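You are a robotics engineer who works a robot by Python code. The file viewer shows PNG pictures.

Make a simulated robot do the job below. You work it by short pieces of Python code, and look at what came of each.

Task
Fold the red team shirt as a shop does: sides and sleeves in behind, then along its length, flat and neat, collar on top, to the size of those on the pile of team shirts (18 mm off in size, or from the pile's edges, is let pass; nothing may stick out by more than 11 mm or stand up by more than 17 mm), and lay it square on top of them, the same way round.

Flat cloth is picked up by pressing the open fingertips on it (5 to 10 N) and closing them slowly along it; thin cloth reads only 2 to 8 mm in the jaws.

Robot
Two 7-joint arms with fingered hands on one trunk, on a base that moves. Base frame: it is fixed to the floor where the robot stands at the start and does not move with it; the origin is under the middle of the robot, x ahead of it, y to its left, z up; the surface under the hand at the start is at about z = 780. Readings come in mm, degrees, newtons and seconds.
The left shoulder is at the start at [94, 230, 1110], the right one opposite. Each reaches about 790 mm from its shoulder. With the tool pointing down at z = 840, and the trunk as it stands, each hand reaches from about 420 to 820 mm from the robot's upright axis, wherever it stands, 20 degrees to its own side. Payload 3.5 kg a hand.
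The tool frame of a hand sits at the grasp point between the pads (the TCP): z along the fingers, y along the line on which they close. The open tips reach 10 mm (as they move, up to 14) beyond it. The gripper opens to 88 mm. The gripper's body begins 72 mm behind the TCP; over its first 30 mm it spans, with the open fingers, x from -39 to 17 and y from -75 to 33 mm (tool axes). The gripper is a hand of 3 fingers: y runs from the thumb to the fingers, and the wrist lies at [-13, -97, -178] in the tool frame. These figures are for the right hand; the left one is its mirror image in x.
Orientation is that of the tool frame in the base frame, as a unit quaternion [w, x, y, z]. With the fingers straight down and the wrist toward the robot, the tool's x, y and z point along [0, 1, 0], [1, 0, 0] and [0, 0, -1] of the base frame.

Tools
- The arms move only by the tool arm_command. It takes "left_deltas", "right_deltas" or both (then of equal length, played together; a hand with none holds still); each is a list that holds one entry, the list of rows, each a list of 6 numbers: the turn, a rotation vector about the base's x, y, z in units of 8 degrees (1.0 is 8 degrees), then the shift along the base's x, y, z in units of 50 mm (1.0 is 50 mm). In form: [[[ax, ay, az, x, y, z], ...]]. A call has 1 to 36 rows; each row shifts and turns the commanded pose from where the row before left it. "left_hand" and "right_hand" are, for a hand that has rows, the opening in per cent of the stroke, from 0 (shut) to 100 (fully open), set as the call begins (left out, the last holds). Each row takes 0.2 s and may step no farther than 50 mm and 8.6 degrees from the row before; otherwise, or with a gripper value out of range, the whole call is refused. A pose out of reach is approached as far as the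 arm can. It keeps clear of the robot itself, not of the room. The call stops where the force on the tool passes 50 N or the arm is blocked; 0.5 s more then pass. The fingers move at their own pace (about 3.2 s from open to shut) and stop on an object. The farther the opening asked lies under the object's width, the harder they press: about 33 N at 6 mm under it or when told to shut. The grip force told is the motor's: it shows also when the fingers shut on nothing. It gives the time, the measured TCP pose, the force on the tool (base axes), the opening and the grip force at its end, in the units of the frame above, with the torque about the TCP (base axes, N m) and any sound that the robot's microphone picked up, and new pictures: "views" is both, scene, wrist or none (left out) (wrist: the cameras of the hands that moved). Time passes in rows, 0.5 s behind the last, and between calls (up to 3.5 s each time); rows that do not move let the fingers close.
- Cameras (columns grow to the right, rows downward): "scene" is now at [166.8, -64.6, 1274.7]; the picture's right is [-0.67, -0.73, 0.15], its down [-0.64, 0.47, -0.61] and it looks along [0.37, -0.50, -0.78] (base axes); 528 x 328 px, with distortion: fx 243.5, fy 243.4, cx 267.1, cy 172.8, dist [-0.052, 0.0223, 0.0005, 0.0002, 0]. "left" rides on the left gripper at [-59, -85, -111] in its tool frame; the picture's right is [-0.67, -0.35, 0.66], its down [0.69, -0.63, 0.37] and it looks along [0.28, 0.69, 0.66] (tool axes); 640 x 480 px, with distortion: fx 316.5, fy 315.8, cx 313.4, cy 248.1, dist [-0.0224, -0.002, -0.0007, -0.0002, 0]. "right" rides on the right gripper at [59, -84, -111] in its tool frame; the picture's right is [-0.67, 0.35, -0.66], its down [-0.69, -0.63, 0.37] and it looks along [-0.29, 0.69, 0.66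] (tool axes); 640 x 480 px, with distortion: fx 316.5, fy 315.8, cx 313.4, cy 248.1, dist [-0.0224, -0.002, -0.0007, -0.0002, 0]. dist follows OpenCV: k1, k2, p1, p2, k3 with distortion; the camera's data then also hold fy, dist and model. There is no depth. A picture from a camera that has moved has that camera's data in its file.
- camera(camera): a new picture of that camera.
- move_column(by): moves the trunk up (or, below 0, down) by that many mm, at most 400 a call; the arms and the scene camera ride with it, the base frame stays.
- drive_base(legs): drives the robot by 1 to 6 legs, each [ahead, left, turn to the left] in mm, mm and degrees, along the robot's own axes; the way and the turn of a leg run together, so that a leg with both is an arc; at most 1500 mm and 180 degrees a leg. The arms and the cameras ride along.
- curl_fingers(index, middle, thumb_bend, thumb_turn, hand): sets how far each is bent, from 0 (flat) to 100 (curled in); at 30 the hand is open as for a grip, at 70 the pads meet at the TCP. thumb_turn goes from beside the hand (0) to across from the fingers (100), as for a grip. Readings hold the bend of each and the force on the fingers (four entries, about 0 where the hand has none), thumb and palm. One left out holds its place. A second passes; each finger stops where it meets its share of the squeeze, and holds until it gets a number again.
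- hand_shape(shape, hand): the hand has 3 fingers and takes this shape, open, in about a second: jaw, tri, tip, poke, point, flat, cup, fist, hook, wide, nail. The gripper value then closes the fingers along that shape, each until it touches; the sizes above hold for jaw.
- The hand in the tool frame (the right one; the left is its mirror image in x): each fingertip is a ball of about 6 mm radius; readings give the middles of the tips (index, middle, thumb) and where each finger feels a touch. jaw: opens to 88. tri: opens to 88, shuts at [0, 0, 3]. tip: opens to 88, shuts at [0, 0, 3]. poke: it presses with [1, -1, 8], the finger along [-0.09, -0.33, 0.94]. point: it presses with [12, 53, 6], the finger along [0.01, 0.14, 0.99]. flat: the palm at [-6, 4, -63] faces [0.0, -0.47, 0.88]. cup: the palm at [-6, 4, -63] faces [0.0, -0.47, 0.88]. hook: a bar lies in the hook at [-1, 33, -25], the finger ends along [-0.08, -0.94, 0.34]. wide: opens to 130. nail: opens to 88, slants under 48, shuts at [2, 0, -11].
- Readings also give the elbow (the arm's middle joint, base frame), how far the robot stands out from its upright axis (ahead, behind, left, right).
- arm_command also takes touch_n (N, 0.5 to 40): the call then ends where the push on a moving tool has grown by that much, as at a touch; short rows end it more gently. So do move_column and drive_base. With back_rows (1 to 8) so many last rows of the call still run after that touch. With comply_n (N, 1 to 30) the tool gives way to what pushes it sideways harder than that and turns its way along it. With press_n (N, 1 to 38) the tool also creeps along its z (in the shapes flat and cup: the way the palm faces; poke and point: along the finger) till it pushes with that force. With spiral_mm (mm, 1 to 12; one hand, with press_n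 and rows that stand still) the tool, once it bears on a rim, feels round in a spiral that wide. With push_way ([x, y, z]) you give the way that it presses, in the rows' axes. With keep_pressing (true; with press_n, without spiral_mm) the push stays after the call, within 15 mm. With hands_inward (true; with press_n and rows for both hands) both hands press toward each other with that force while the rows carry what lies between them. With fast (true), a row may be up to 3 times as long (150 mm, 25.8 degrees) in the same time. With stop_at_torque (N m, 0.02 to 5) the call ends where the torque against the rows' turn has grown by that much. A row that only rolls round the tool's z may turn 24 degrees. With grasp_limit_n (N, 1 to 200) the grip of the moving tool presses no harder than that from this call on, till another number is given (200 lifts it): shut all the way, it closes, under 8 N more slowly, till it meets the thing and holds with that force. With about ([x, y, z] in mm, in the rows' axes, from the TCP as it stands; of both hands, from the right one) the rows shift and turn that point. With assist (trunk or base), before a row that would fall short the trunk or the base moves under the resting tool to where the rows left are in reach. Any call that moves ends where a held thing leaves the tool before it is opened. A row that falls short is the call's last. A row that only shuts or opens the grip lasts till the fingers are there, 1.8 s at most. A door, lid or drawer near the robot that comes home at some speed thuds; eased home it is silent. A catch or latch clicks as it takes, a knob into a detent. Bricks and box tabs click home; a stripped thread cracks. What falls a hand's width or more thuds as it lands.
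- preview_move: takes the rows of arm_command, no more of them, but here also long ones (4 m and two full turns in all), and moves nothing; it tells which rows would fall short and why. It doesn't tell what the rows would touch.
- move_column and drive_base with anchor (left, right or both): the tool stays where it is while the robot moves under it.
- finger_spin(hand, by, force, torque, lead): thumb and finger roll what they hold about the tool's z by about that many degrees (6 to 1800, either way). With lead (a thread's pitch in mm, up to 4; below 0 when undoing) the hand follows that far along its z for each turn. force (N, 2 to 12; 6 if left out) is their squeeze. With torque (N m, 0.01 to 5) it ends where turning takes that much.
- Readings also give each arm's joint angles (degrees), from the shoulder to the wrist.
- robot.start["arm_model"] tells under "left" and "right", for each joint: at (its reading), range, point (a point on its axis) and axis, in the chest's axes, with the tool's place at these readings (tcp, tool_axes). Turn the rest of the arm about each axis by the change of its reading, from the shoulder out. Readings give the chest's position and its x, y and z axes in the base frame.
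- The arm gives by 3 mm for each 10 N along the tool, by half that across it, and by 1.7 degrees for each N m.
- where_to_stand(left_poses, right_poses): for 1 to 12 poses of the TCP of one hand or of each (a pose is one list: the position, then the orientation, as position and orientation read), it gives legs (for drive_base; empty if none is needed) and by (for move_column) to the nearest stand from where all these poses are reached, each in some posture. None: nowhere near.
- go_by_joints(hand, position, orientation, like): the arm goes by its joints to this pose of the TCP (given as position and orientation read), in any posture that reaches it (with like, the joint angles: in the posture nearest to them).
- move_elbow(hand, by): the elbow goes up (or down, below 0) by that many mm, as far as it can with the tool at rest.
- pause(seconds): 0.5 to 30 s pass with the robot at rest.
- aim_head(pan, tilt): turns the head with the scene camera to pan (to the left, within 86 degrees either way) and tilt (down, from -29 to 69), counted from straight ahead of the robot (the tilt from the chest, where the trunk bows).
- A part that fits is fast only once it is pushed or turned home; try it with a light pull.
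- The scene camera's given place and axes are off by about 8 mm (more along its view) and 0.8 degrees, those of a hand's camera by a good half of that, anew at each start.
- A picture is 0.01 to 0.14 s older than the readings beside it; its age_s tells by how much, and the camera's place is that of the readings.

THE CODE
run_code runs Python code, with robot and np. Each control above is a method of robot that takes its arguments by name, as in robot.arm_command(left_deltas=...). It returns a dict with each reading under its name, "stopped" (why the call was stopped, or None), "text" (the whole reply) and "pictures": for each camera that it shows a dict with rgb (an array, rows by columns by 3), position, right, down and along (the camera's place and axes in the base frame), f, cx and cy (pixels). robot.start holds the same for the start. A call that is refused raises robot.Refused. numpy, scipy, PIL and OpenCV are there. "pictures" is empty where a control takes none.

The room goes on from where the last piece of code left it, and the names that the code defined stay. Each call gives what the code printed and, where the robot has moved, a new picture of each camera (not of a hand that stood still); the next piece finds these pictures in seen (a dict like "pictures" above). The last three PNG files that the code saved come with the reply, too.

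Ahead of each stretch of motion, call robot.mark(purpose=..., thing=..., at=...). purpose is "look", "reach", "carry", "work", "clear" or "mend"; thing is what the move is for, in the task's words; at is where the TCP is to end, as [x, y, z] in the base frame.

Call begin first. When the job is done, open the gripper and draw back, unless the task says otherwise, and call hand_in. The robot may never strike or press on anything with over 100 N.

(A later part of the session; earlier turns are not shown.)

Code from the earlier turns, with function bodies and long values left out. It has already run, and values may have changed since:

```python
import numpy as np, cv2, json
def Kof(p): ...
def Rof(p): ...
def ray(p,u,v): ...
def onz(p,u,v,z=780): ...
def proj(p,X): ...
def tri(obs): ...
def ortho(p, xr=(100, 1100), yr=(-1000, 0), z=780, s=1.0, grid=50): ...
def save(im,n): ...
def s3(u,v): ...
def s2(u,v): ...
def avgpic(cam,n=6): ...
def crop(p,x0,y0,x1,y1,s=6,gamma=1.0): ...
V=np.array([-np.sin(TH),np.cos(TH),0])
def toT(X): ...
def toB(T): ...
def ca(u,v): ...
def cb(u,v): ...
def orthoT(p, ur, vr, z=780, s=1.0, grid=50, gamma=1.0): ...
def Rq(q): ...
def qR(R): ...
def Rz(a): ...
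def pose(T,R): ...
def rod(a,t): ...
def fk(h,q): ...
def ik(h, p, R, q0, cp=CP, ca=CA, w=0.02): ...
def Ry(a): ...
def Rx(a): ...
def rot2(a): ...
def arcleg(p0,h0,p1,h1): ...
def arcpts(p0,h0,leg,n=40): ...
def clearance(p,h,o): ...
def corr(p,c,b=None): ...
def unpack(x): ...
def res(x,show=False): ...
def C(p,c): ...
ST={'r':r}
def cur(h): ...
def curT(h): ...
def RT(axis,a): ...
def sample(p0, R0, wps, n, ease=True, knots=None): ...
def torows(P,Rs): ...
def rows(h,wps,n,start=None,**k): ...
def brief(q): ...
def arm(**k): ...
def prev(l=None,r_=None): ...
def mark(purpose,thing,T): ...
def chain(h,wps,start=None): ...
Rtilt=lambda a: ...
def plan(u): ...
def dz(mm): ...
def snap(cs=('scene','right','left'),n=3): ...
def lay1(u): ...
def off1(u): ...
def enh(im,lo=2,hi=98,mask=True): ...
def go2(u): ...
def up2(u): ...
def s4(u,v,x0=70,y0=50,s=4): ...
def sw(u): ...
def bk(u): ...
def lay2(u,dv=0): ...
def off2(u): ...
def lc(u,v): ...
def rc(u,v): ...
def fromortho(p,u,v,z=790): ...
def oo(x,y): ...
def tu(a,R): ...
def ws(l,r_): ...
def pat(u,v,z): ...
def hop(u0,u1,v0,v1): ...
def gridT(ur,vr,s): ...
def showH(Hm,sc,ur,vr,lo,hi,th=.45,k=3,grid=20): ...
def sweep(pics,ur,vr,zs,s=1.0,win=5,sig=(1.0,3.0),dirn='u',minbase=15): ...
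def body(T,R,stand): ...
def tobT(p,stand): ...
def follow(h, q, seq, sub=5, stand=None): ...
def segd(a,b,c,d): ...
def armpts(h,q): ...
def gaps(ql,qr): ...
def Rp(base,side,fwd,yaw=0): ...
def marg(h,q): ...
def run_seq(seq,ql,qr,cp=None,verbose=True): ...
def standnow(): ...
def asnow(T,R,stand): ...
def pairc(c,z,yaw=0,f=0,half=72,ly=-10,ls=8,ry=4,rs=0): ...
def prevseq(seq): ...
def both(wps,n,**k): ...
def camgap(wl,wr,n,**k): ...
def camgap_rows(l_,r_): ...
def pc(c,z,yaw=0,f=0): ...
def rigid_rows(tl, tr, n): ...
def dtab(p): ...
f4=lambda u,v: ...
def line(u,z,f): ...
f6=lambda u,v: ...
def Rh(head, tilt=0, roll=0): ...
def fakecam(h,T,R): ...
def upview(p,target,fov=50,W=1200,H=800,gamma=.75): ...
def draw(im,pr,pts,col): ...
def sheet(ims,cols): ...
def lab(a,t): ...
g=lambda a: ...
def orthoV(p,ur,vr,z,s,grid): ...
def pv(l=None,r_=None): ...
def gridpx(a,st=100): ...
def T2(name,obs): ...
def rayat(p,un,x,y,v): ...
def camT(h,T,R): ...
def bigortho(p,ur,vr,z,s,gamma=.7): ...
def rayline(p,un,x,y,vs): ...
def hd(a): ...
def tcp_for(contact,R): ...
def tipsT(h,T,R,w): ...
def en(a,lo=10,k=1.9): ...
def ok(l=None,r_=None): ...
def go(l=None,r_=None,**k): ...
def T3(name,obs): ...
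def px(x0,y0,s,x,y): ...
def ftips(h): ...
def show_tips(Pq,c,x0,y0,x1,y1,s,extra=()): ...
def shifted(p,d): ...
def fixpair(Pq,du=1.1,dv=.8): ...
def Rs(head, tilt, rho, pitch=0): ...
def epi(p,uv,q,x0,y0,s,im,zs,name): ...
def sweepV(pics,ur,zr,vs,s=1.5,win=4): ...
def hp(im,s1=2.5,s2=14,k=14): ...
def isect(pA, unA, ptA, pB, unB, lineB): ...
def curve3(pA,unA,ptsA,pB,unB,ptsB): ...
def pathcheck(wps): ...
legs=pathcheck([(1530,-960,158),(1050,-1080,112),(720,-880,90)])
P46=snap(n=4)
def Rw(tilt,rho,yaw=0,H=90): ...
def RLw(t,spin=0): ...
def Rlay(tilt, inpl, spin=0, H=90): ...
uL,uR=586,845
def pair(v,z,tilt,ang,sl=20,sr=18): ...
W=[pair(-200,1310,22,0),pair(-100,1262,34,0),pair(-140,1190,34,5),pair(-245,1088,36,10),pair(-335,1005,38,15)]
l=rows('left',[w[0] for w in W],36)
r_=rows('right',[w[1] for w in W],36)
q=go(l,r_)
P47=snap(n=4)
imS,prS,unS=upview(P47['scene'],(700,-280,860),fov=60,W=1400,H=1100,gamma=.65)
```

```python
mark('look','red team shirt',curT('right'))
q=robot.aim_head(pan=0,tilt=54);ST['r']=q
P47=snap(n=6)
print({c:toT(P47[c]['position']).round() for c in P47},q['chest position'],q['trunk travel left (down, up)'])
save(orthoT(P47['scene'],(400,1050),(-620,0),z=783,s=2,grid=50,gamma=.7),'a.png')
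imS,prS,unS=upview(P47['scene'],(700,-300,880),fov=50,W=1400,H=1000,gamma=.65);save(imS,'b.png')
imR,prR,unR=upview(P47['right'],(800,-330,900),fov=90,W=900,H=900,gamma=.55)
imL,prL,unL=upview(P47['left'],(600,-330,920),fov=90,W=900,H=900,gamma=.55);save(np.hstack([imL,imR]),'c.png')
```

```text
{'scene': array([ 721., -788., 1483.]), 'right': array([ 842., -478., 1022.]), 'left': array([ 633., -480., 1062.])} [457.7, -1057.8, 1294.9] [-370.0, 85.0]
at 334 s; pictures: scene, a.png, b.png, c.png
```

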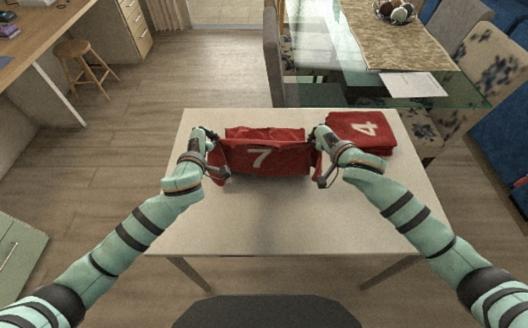

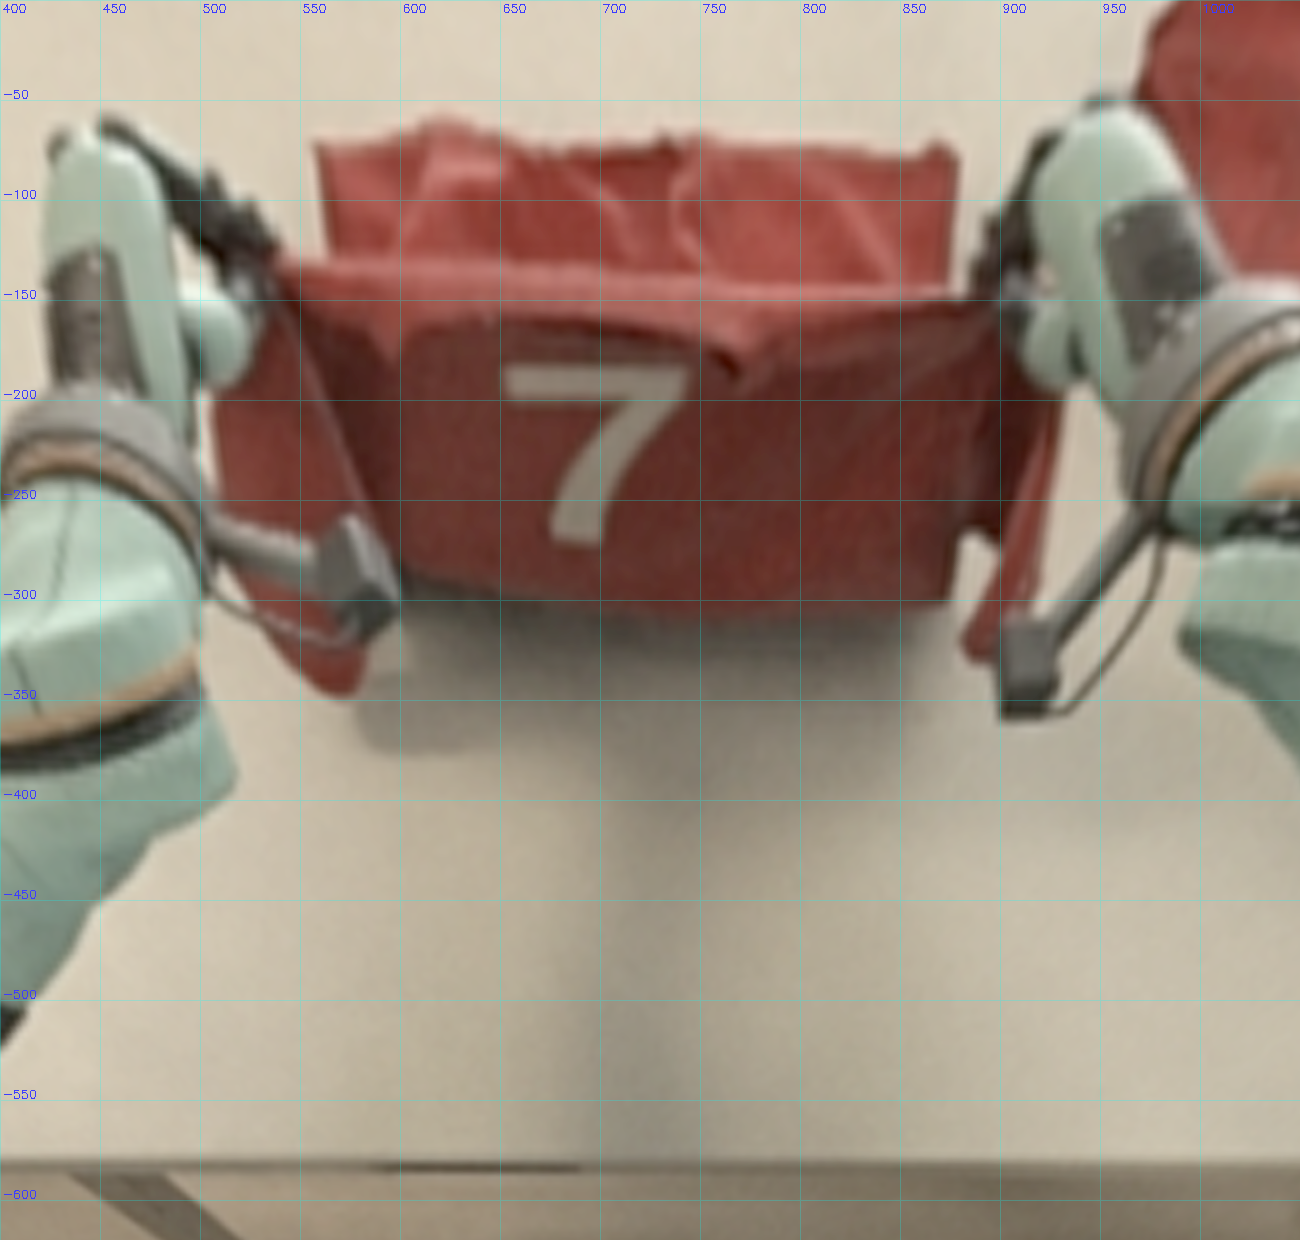

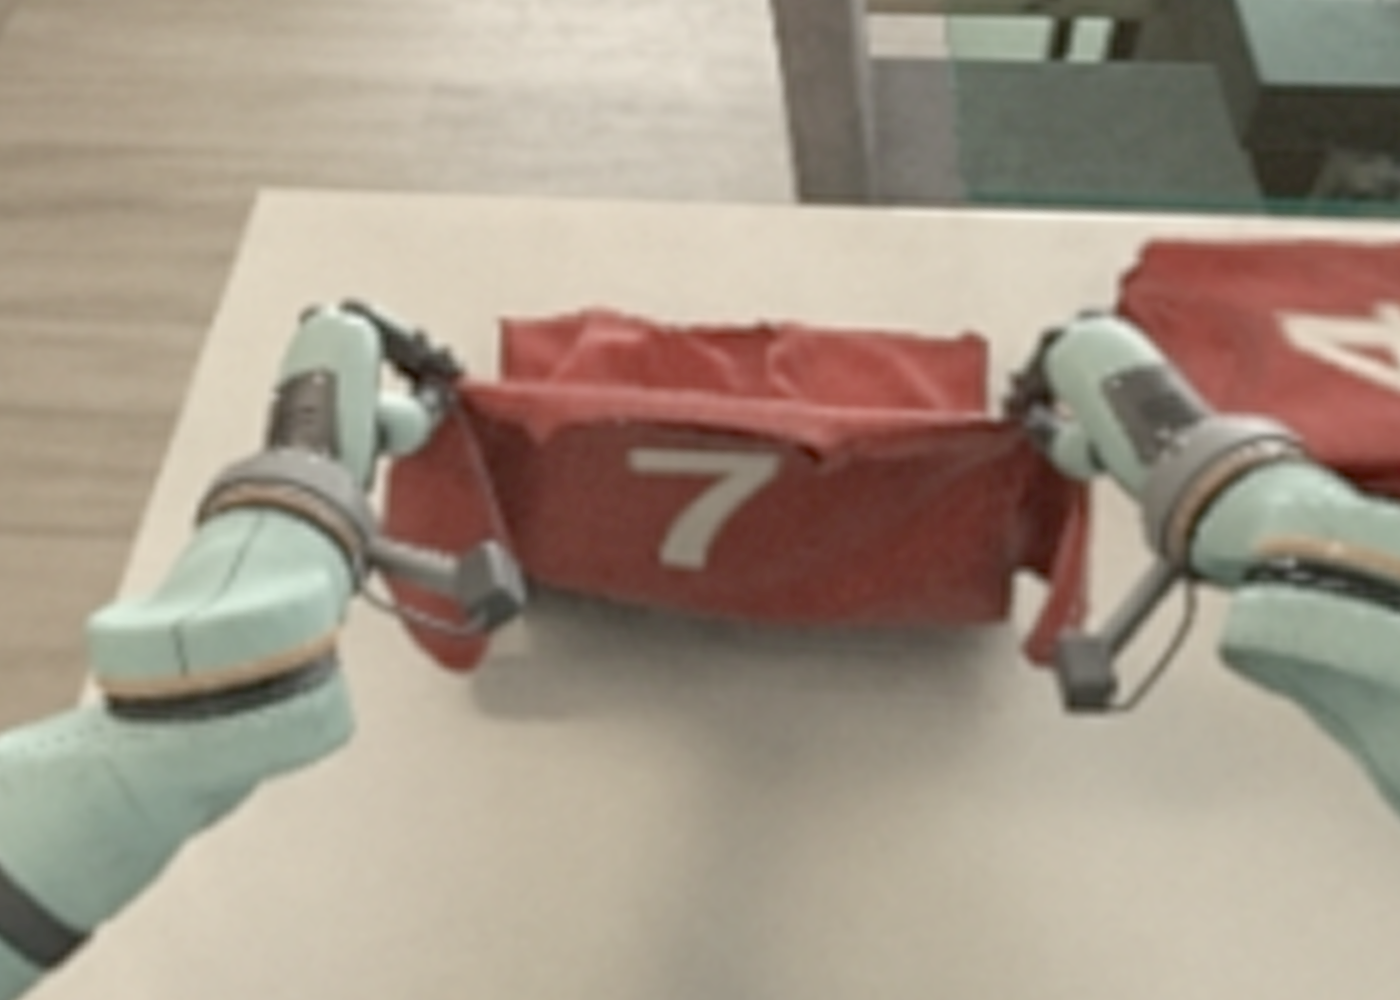

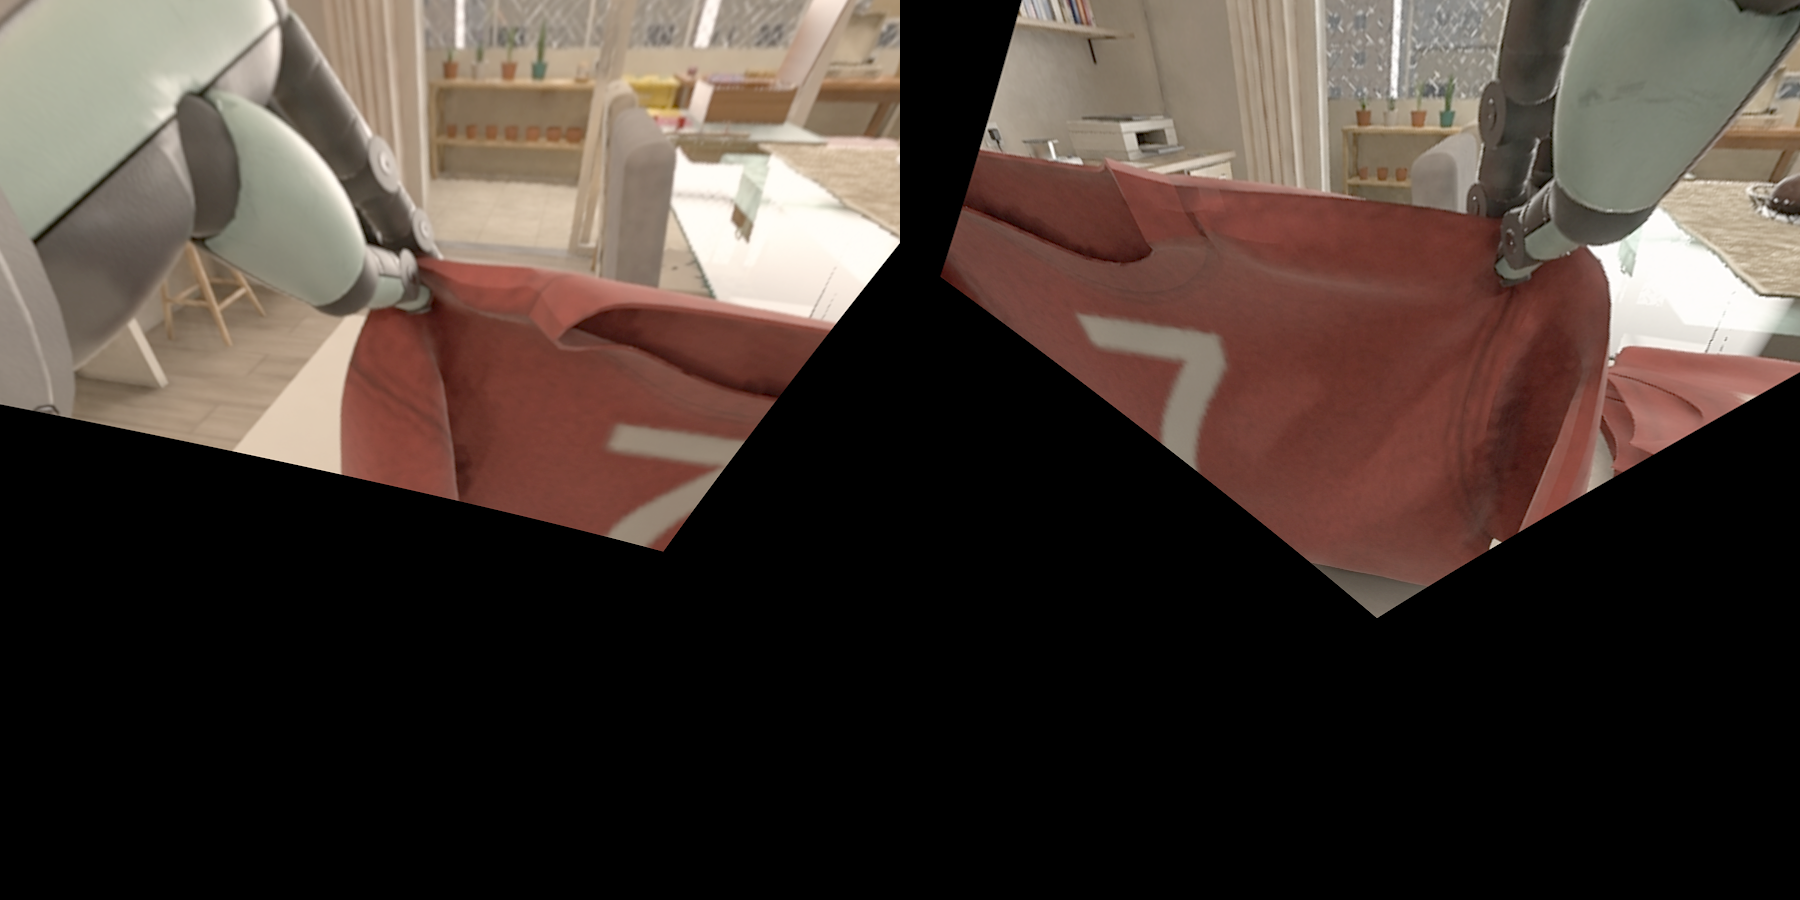

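```python
mark('mend','red team shirt',curT('right')+[0,-140,0])
q=robot.drive_base(legs=[[-140,0,.5]]);ST['r']=q;brief(q);print(standnow())
P48=snap(n=4)
save(orthoT(P48['scene'],(400,1050),(-620,0),z=783,s=1.6,grid=50,gamma=.7),'a.png')
imS,prS,unS=upview(P48['scene'],(700,-400,880),fov=50,W=1400,H=1000,gamma=.65);save(imS,'b.png')
```

```text
t 336.1 stopped None {}
left T [ 581.1 -477.7 1005.8] zT [ 0.31  0.67 -0.67] yT [-0.35  0.74  0.58] F_T [0.4 0.2 1.7] w 0.0 g 33.1 ff [0.0, 0.1, 0.0, 0.0, 0.0, 0.1] q [ 17.  26. -34. 104. -18. -52. 105.]
right T [ 841.5 -470.6  987. ] zT [-0.2   0.55 -0.81] yT [-0.32  0.75  0.59] F_T [-1.1 -1.6  1.2] w 0.0 g 33.1 ff [0.0, 0.0, 0.0, 0.1, 0.1, 0.0] q [ 21.  30. -31. 100.  12. -36.  42.]
(np.float64(716.9279421004172), np.float64(-1018.1476247753371), 89.9)
at 338 s; pictures: scene, right, left, a.png, b.png
```

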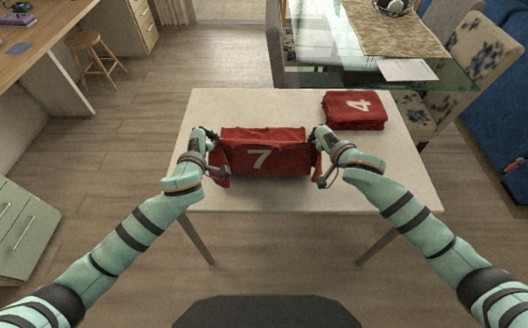

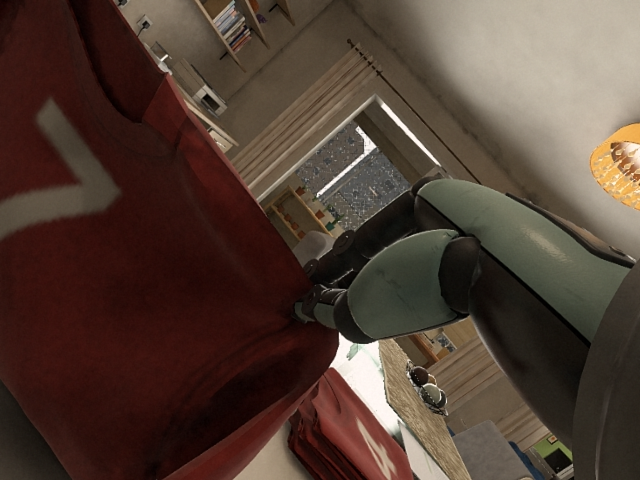

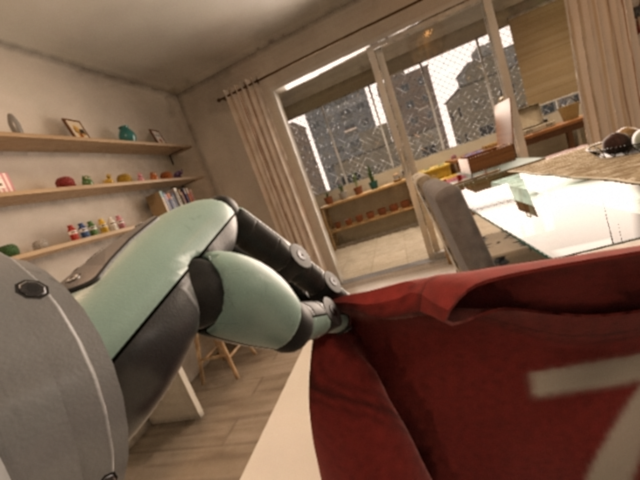

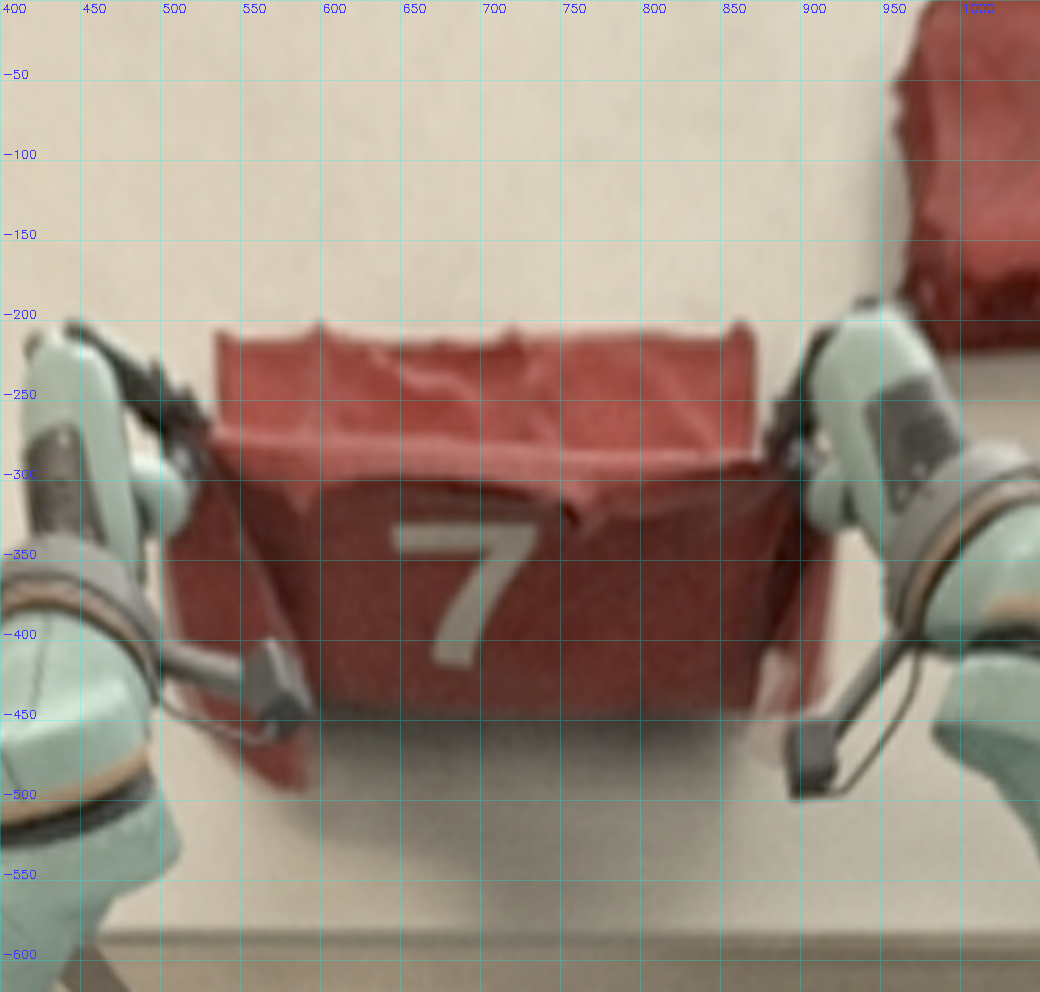

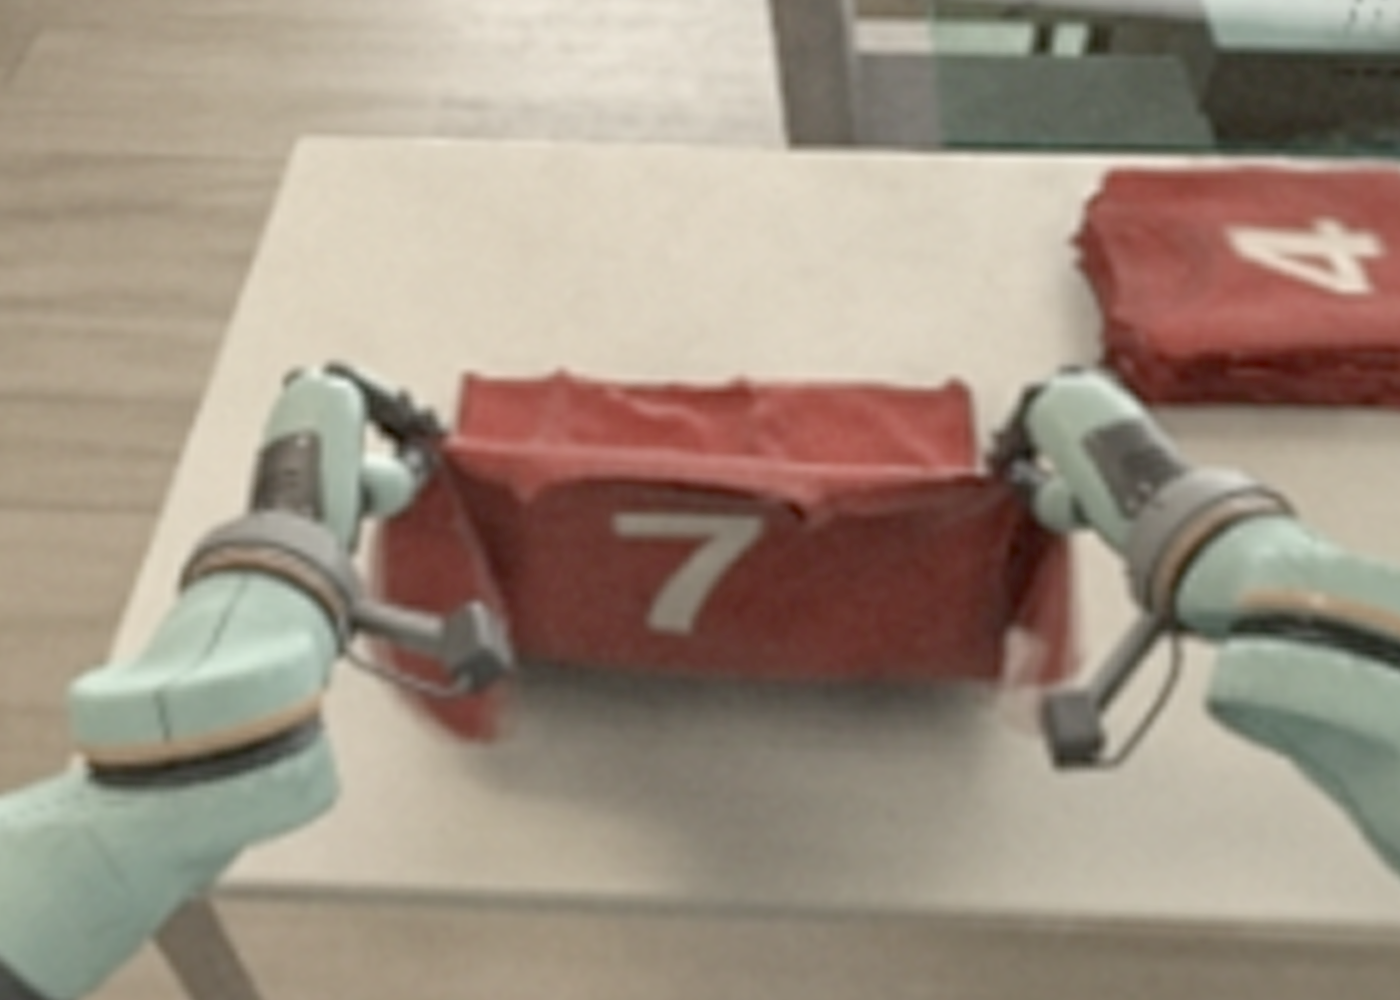

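```python
P48=snap(n=6)
a=orthoT(P47['scene'],(450,950),(-420,-20),z=783,s=1.8,grid=50,gamma=.7)
b=orthoT(P48['scene'],(450,950),(-560,-160),z=783,s=1.8,grid=50,gamma=.7)
save(np.hstack([a,b]),'a.png')
print(ST['r']['text'][:600])
```

```text
time: 336.1
left_position: [435.5, -613.3, 1005.8]
left_orientation: [0.259, 0.011, 0.913, 0.314]
left_contact_force: [0.4, 0.1, 1.7]
left_torque: [-0.15, 0.14, 0.06]
left_width: 0.0
left_grasp_force: 33.1
left_shape: jaw
left_bend: [71.0, 72.0, 70.0, 100.0]
left_finger forces: [0.0, 0.1, 0.0, 0.0, 0.0, 0.1]
left_fingertips: [[-6.2, 1.3, 3.0], [9.1, -0.9, 4.4], [0.4, -4.0, 2.1]]
left_joint angles: [17.3, 25.8, -34.0, 103.9, -18.2, -52.3, 104.9]
left_elbow: [121.0, -957.0, 1035.0]
right_position: [688.7, -674.8, 987.0]
right_orientation: [-0.006, -0.061, 0.949, 0.308]
right_contact_force: [-1.5
at 345 s; pictures: a.png
```

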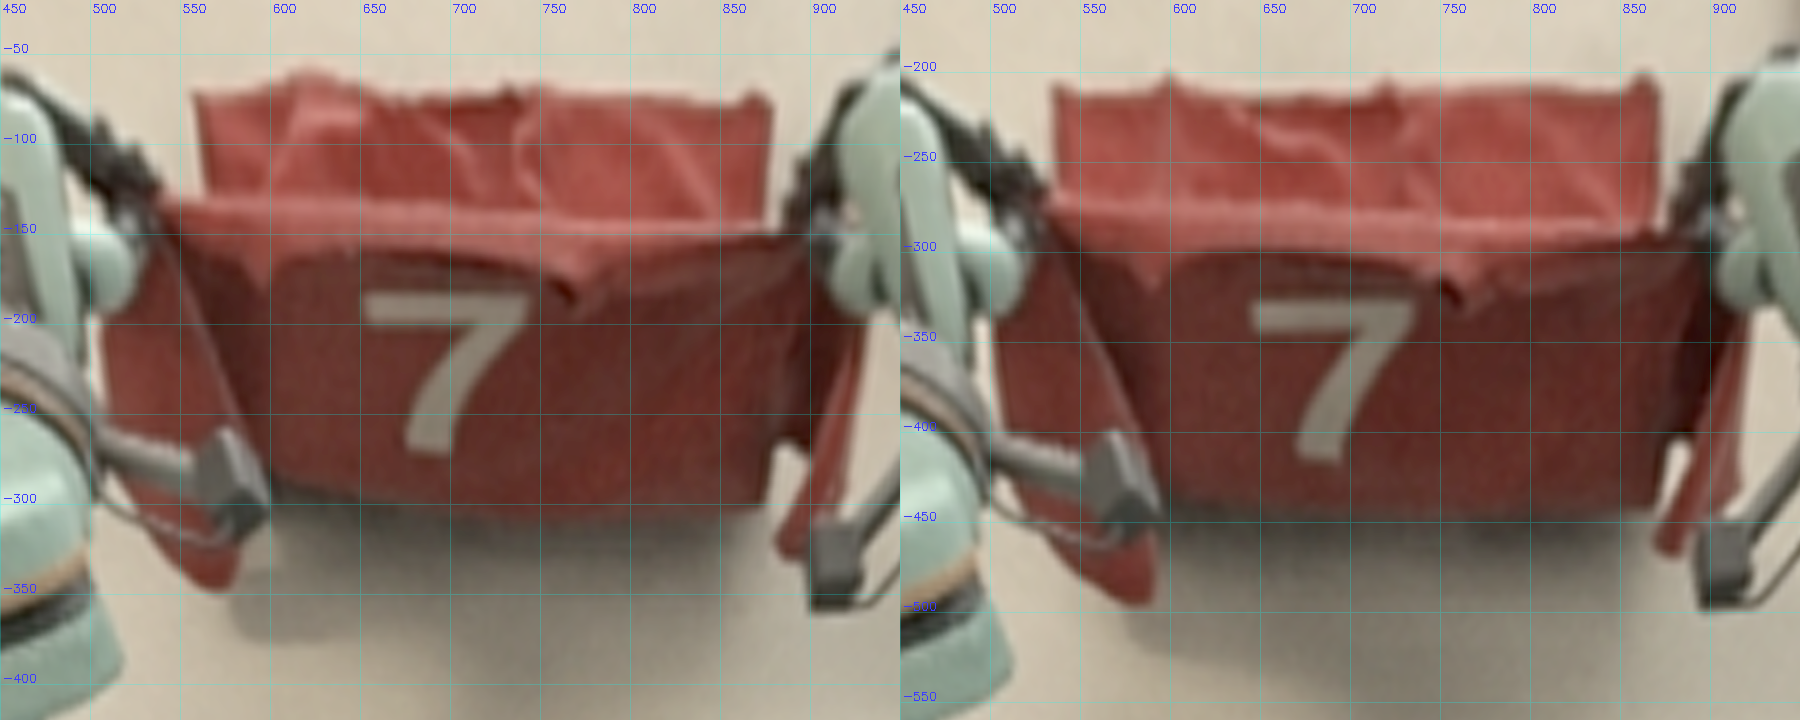

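```python
uL,uR=581,841
W=[pair(-535,995,40,20,-15,45)]
l=rows('left',[w[0] for w in W],12);r_=rows('right',[w[1] for w in W],12)
pv(l,r_)
mark('mend','red team shirt',W[-1][1][0])
q=go(l,r_)
P49=snap(n=4)
save(orthoT(P49['scene'],(400,1050),(-650,-100),z=783,s=1.6,grid=50,gamma=.7),'a.png')
imS,prS,unS=upview(P49['scene'],(700,-450,880),fov=50,W=1400,H=1000,gamma=.65);save(imS,'b.png')
```

```text
every row is in reach
t 351.8 stopped None {"left joints allow a turn about the tool's z of": [280.0, -90.0], "right joints allow a turn about the tool's z of": [70.0, -270.0]}
left T [ 581.  -534.4  994.6] zT [ 0.33  0.53 -0.78] yT [0.26 0.74 0.62] F_T [2.  0.9 0.6] w 0.0 g 33.4 ff [0.1, 0.0, 0.0, 0.0, 0.1, 0.0] q [ 23.  51. -49. 113. -11. -35.  89.]
right T [ 840.5 -527.7  977. ] zT [-0.15  0.52 -0.84] yT [-0.71  0.54  0.45] F_T [-1.3 -2.   1.4] w 0.0 g 33.5 ff [0.1, 0.0, 0.0, 0.0, 0.0, 0.1] q [ 28.  49. -48. 109.  24. -31.  29.]
at 354 s; pictures: scene, right, left, a.png, b.png
```

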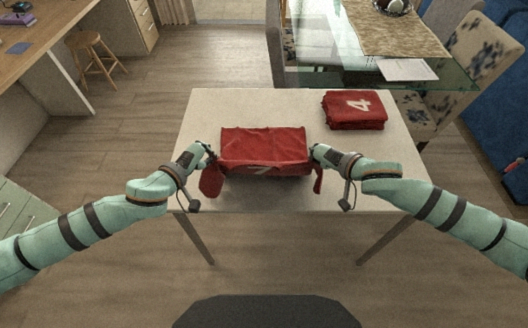

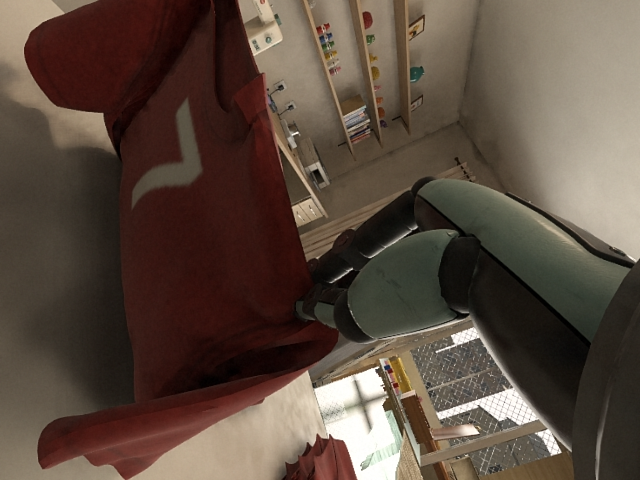

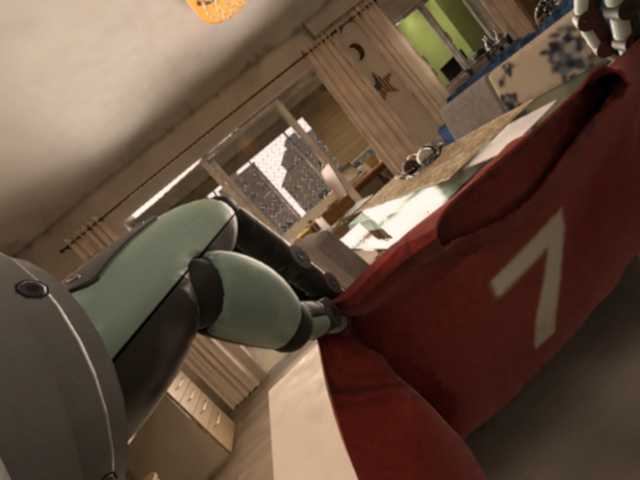

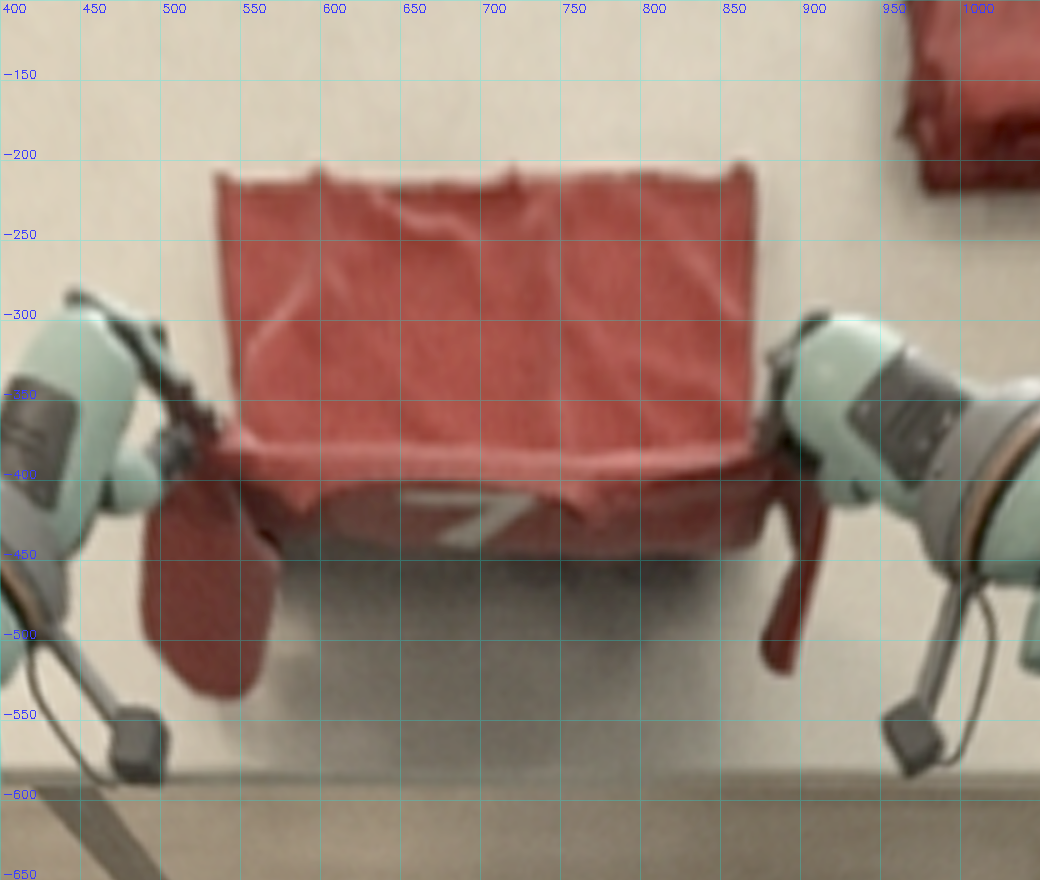

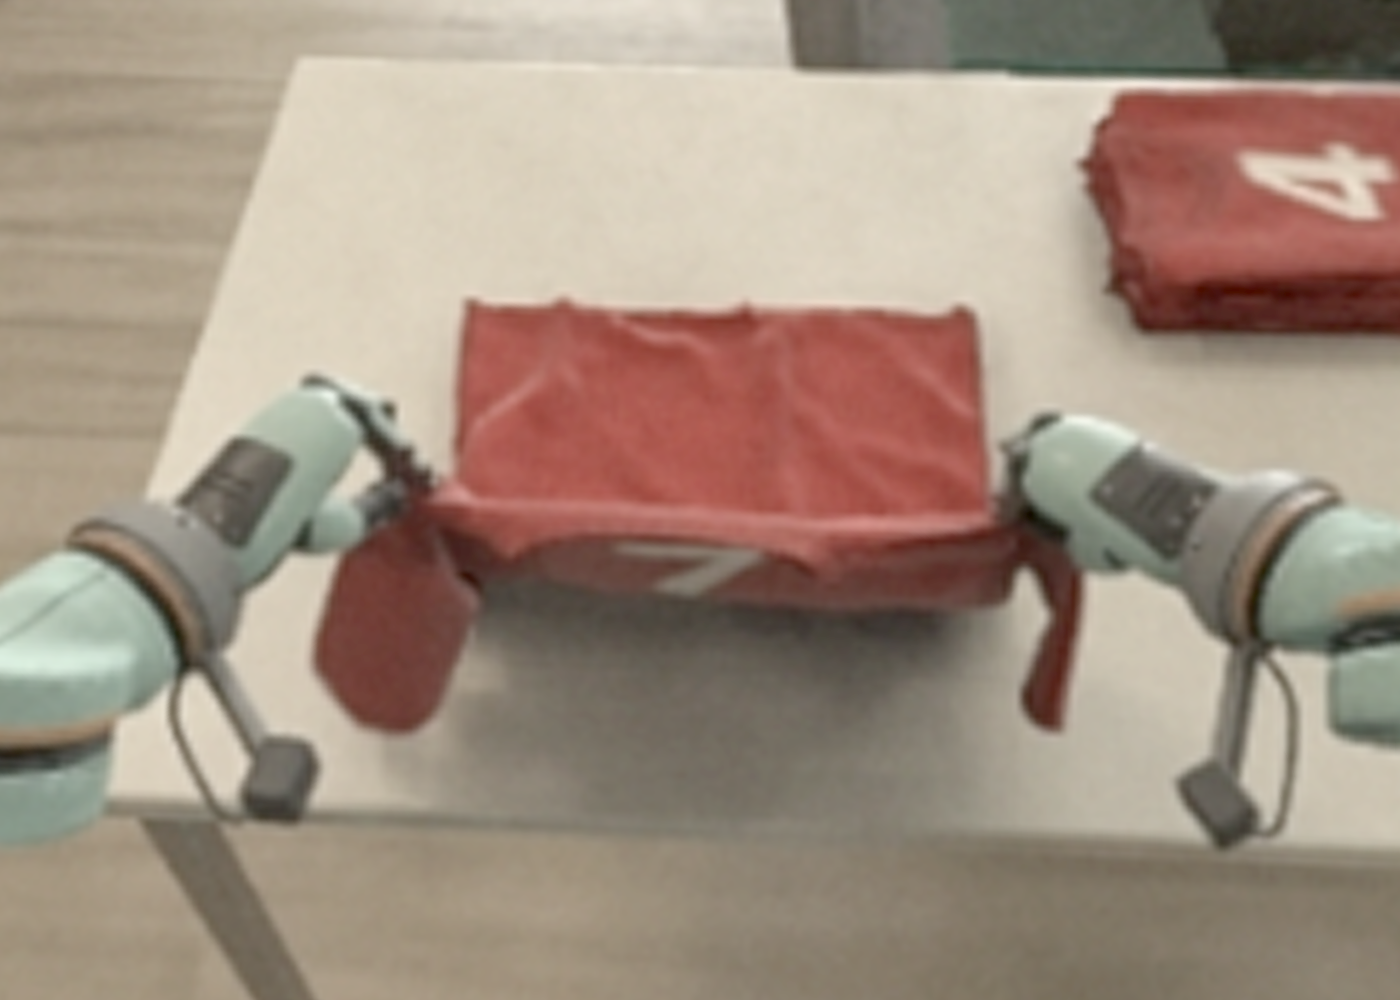

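```python
def pair2(v,z,tilt,ang,sl,sr,inl=0,inr=0):
    d=np.array([0,np.sin(np.radians(ang)),-np.cos(np.radians(ang))])*19
    return (np.array([uL+inl,v,z]),Rlay(tilt,-20,sl)),(np.array([uR-inr,v,z])+d,Rlay(tilt,12,sr))
for tl,zz in((45,797),(30,797),(20,797)):
    o=-90
    W=[pair2(-465+o,958,40,20,-15,45),pair2(-500+o,915,38,25,-15,45,70,55),pair2(-535+o,862,35,40,-10,35,70,55),pair2(-585+o,zz,tl,90,0,0)]
    l=rows('left',[w[0] for w in W],30);r_=rows('right',[w[1] for w in W],30)
    print(tl);pv(l,r_);print(camgap_rows(l,r_).min())
```

```text
45
    every row is in reach
147.0
30
    every row is in reach
144.0
20
    every row is in reach
142.0
at 358 s; pictures: scene
```

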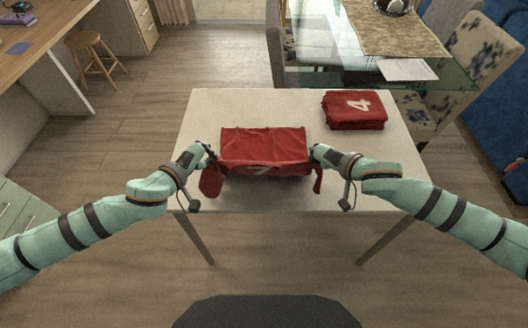

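```python
mark('mend','red team shirt',curT('right')+[0,90,0])
q=robot.drive_base(legs=[[90,0,0]]);ST['r']=q;brief(q);print(standnow())
P50=snap(n=2)
save(orthoT(P50['scene'],(400,1050),(-650,-50),z=783,s=1.6,grid=50,gamma=.7),'a.png')
```

```text
t 360.0 stopped None {}
left T [ 580.6 -442.9  994.4] zT [ 0.33  0.54 -0.78] yT [0.26 0.74 0.62] F_T [0.4 1.8 0.8] w 0.0 g 32.2 ff [0.0, 0.0, 0.0, 0.0, 0.0, 0.1] q [ 23.  51. -49. 113. -11. -35.  89.]
right T [ 839.6 -435.9  976.9] zT [-0.15  0.51 -0.85] yT [-0.71  0.54  0.45] F_T [-2.8 -0.9  0.6] w 0.0 g 33.1 ff [0.1, 0.0, 0.0, 0.0, 0.0, 0.0] q [ 28.  49. -48. 109.  24. -32.  29.]
(np.float64(714.1614140221485), np.float64(-930.9215029860923), 90.3)
at 361 s; pictures: scene, right, left, a.png
```

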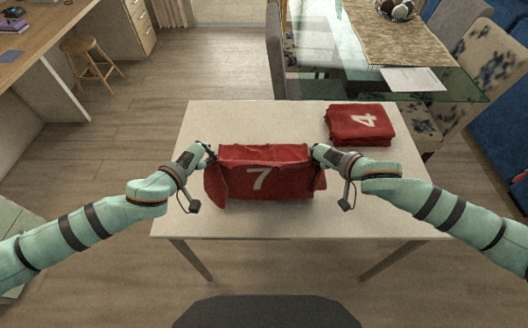

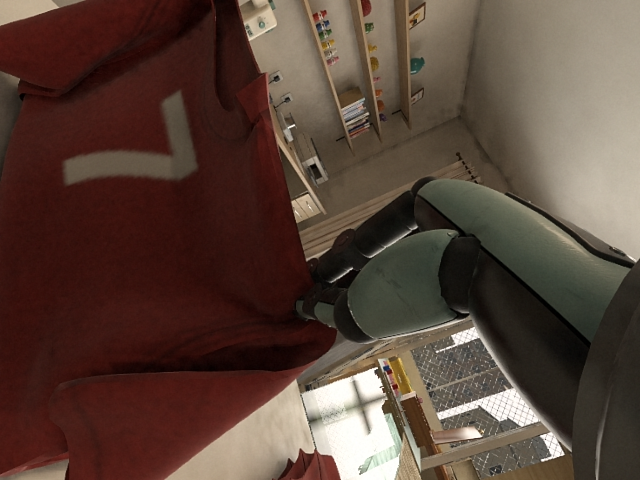

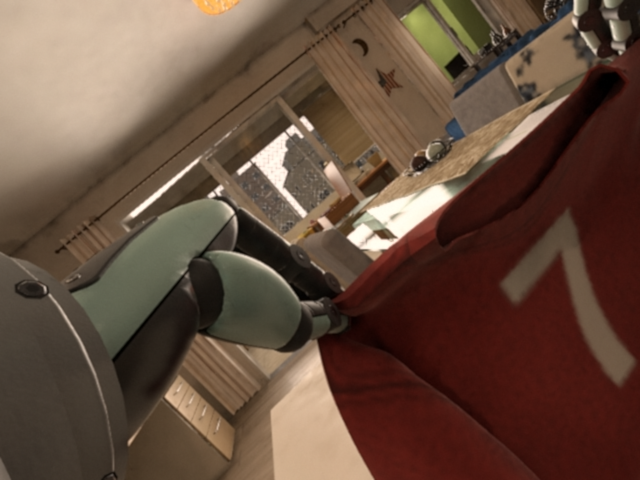

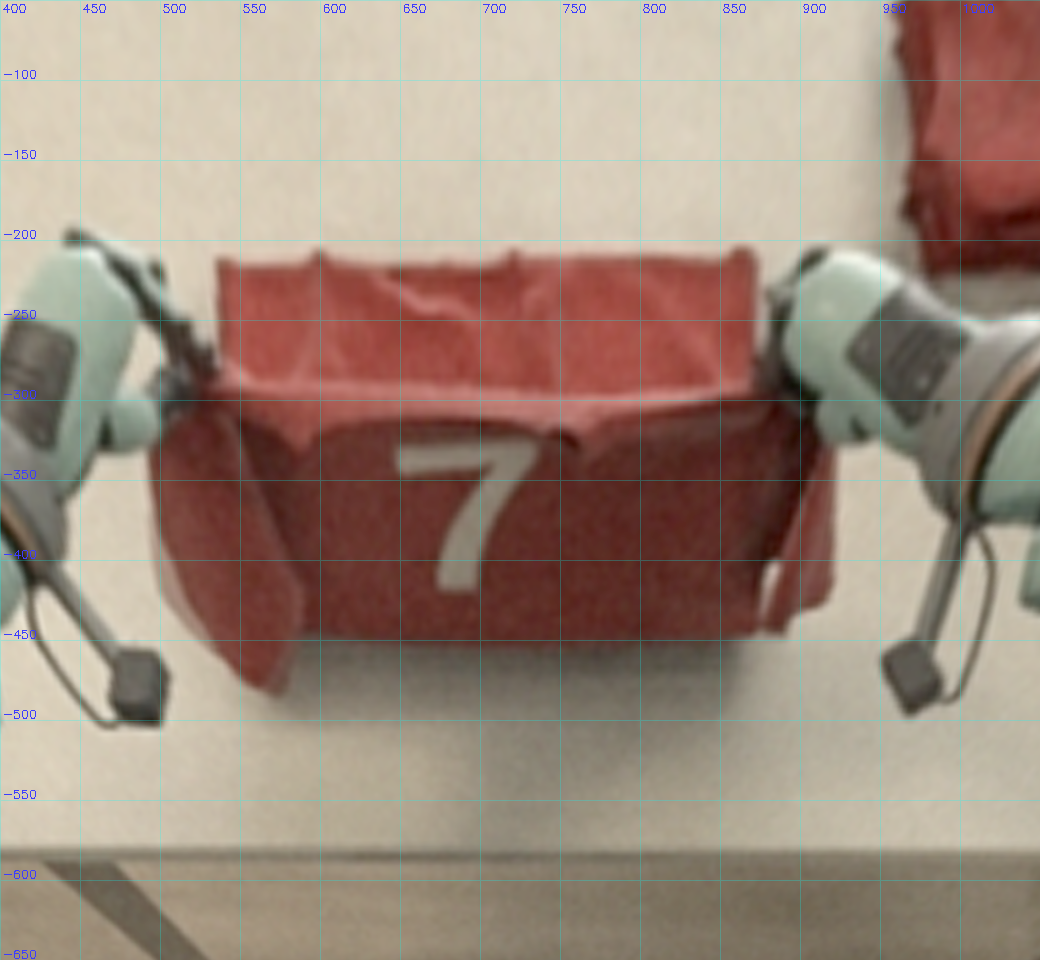

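```python
uL,uR=580,839
W=[pair2(-345,1125,36,5,-3,30),pair2(-240,1245,34,0,8,18),pair2(-195,1280,34,0,10,16),pair2(-148,1266,34,0,10,16)]
l=rows('left',[w[0] for w in W],22);r_=rows('right',[w[1] for w in W],22)
W2=[pair2(-190,1190,34,5,10,18),pair2(-295,1088,36,10,2,28),pair2(-385,1020,38,15,-10,40),pair2(-440,990,40,20,-15,45)]
l2=rows('left',[w[0] for w in W2],22,start=W[-1][0]);r2=rows('right',[w[1] for w in W2],22,start=W[-1][1])
mark('mend','red team shirt',W2[-1][1][0])
q=go(l,r_)
l2=rows('left',[w[0] for w in W2],24);r2=rows('right',[w[1] for w in W2],24)
q=go(l2,r2)
P51=snap(n=3)
save(orthoT(P51['scene'],(400,1050),(-650,-50),z=783,s=1.6,grid=50,gamma=.7),'a.png')
```

```text
t 367.1 stopped None {"left joints allow a turn about the tool's z of": [10.0, -40.0], "right joints allow a turn about the tool's z of": [0.0, 0.0]}
left T [ 581.  -149.  1266.4] zT [ 0.34  0.58 -0.74] yT [-0.17  0.82  0.55] F_T [ 0.  -0.1 -0.1] w 0.0 g 33.0 ff [0.1, 0.1, 0.0, 0.0, 0.0, 0.0] q [ 82.  32. -51.  47.  48. -37.  66.]
right T [ 838.8 -149.9 1247. ] zT [-0.2   0.5  -0.84] yT [-0.28  0.8   0.54] F_T [-0.8 -1.7  0.9] w 0.0 g 32.9 ff [0.0, 0.1, 0.0, 0.0, 0.0, 0.0] q [ 83.  26. -39.  35.  70. -39.  10.]
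t 373.3 stopped None {"left joints allow a turn about the tool's z of": [280.0, -90.0], "right joints allow a turn about the tool's z of": [70.0, -270.0]}
left T [ 580.2 -440.4  990.3] zT [ 0.33  0.54 -0.78] yT [0.25 0.74 0.62] F_T [1.8 0.7 1. ] w 0.0 g 32.7 ff [0.0, 0.1, 0.0, 0.0, 0.0, 0.0] q [ 21.  48. -47. 111. -10. -33.  85.]
right T [ 839.3 -433.3  972.3] zT [-0.15  0.51 -0.85] yT [-0.7   0.55  0.45] F_T [-1.7  1.6  0.3] w 0.0 g 32.9 ff [0.0, 0.1, 0.0, 0.1, 0.1, 0.0] q [ 26.  46. -45. 107.  28. -32.  23.]
at 374 s; pictures: scene, right, left, a.png
```

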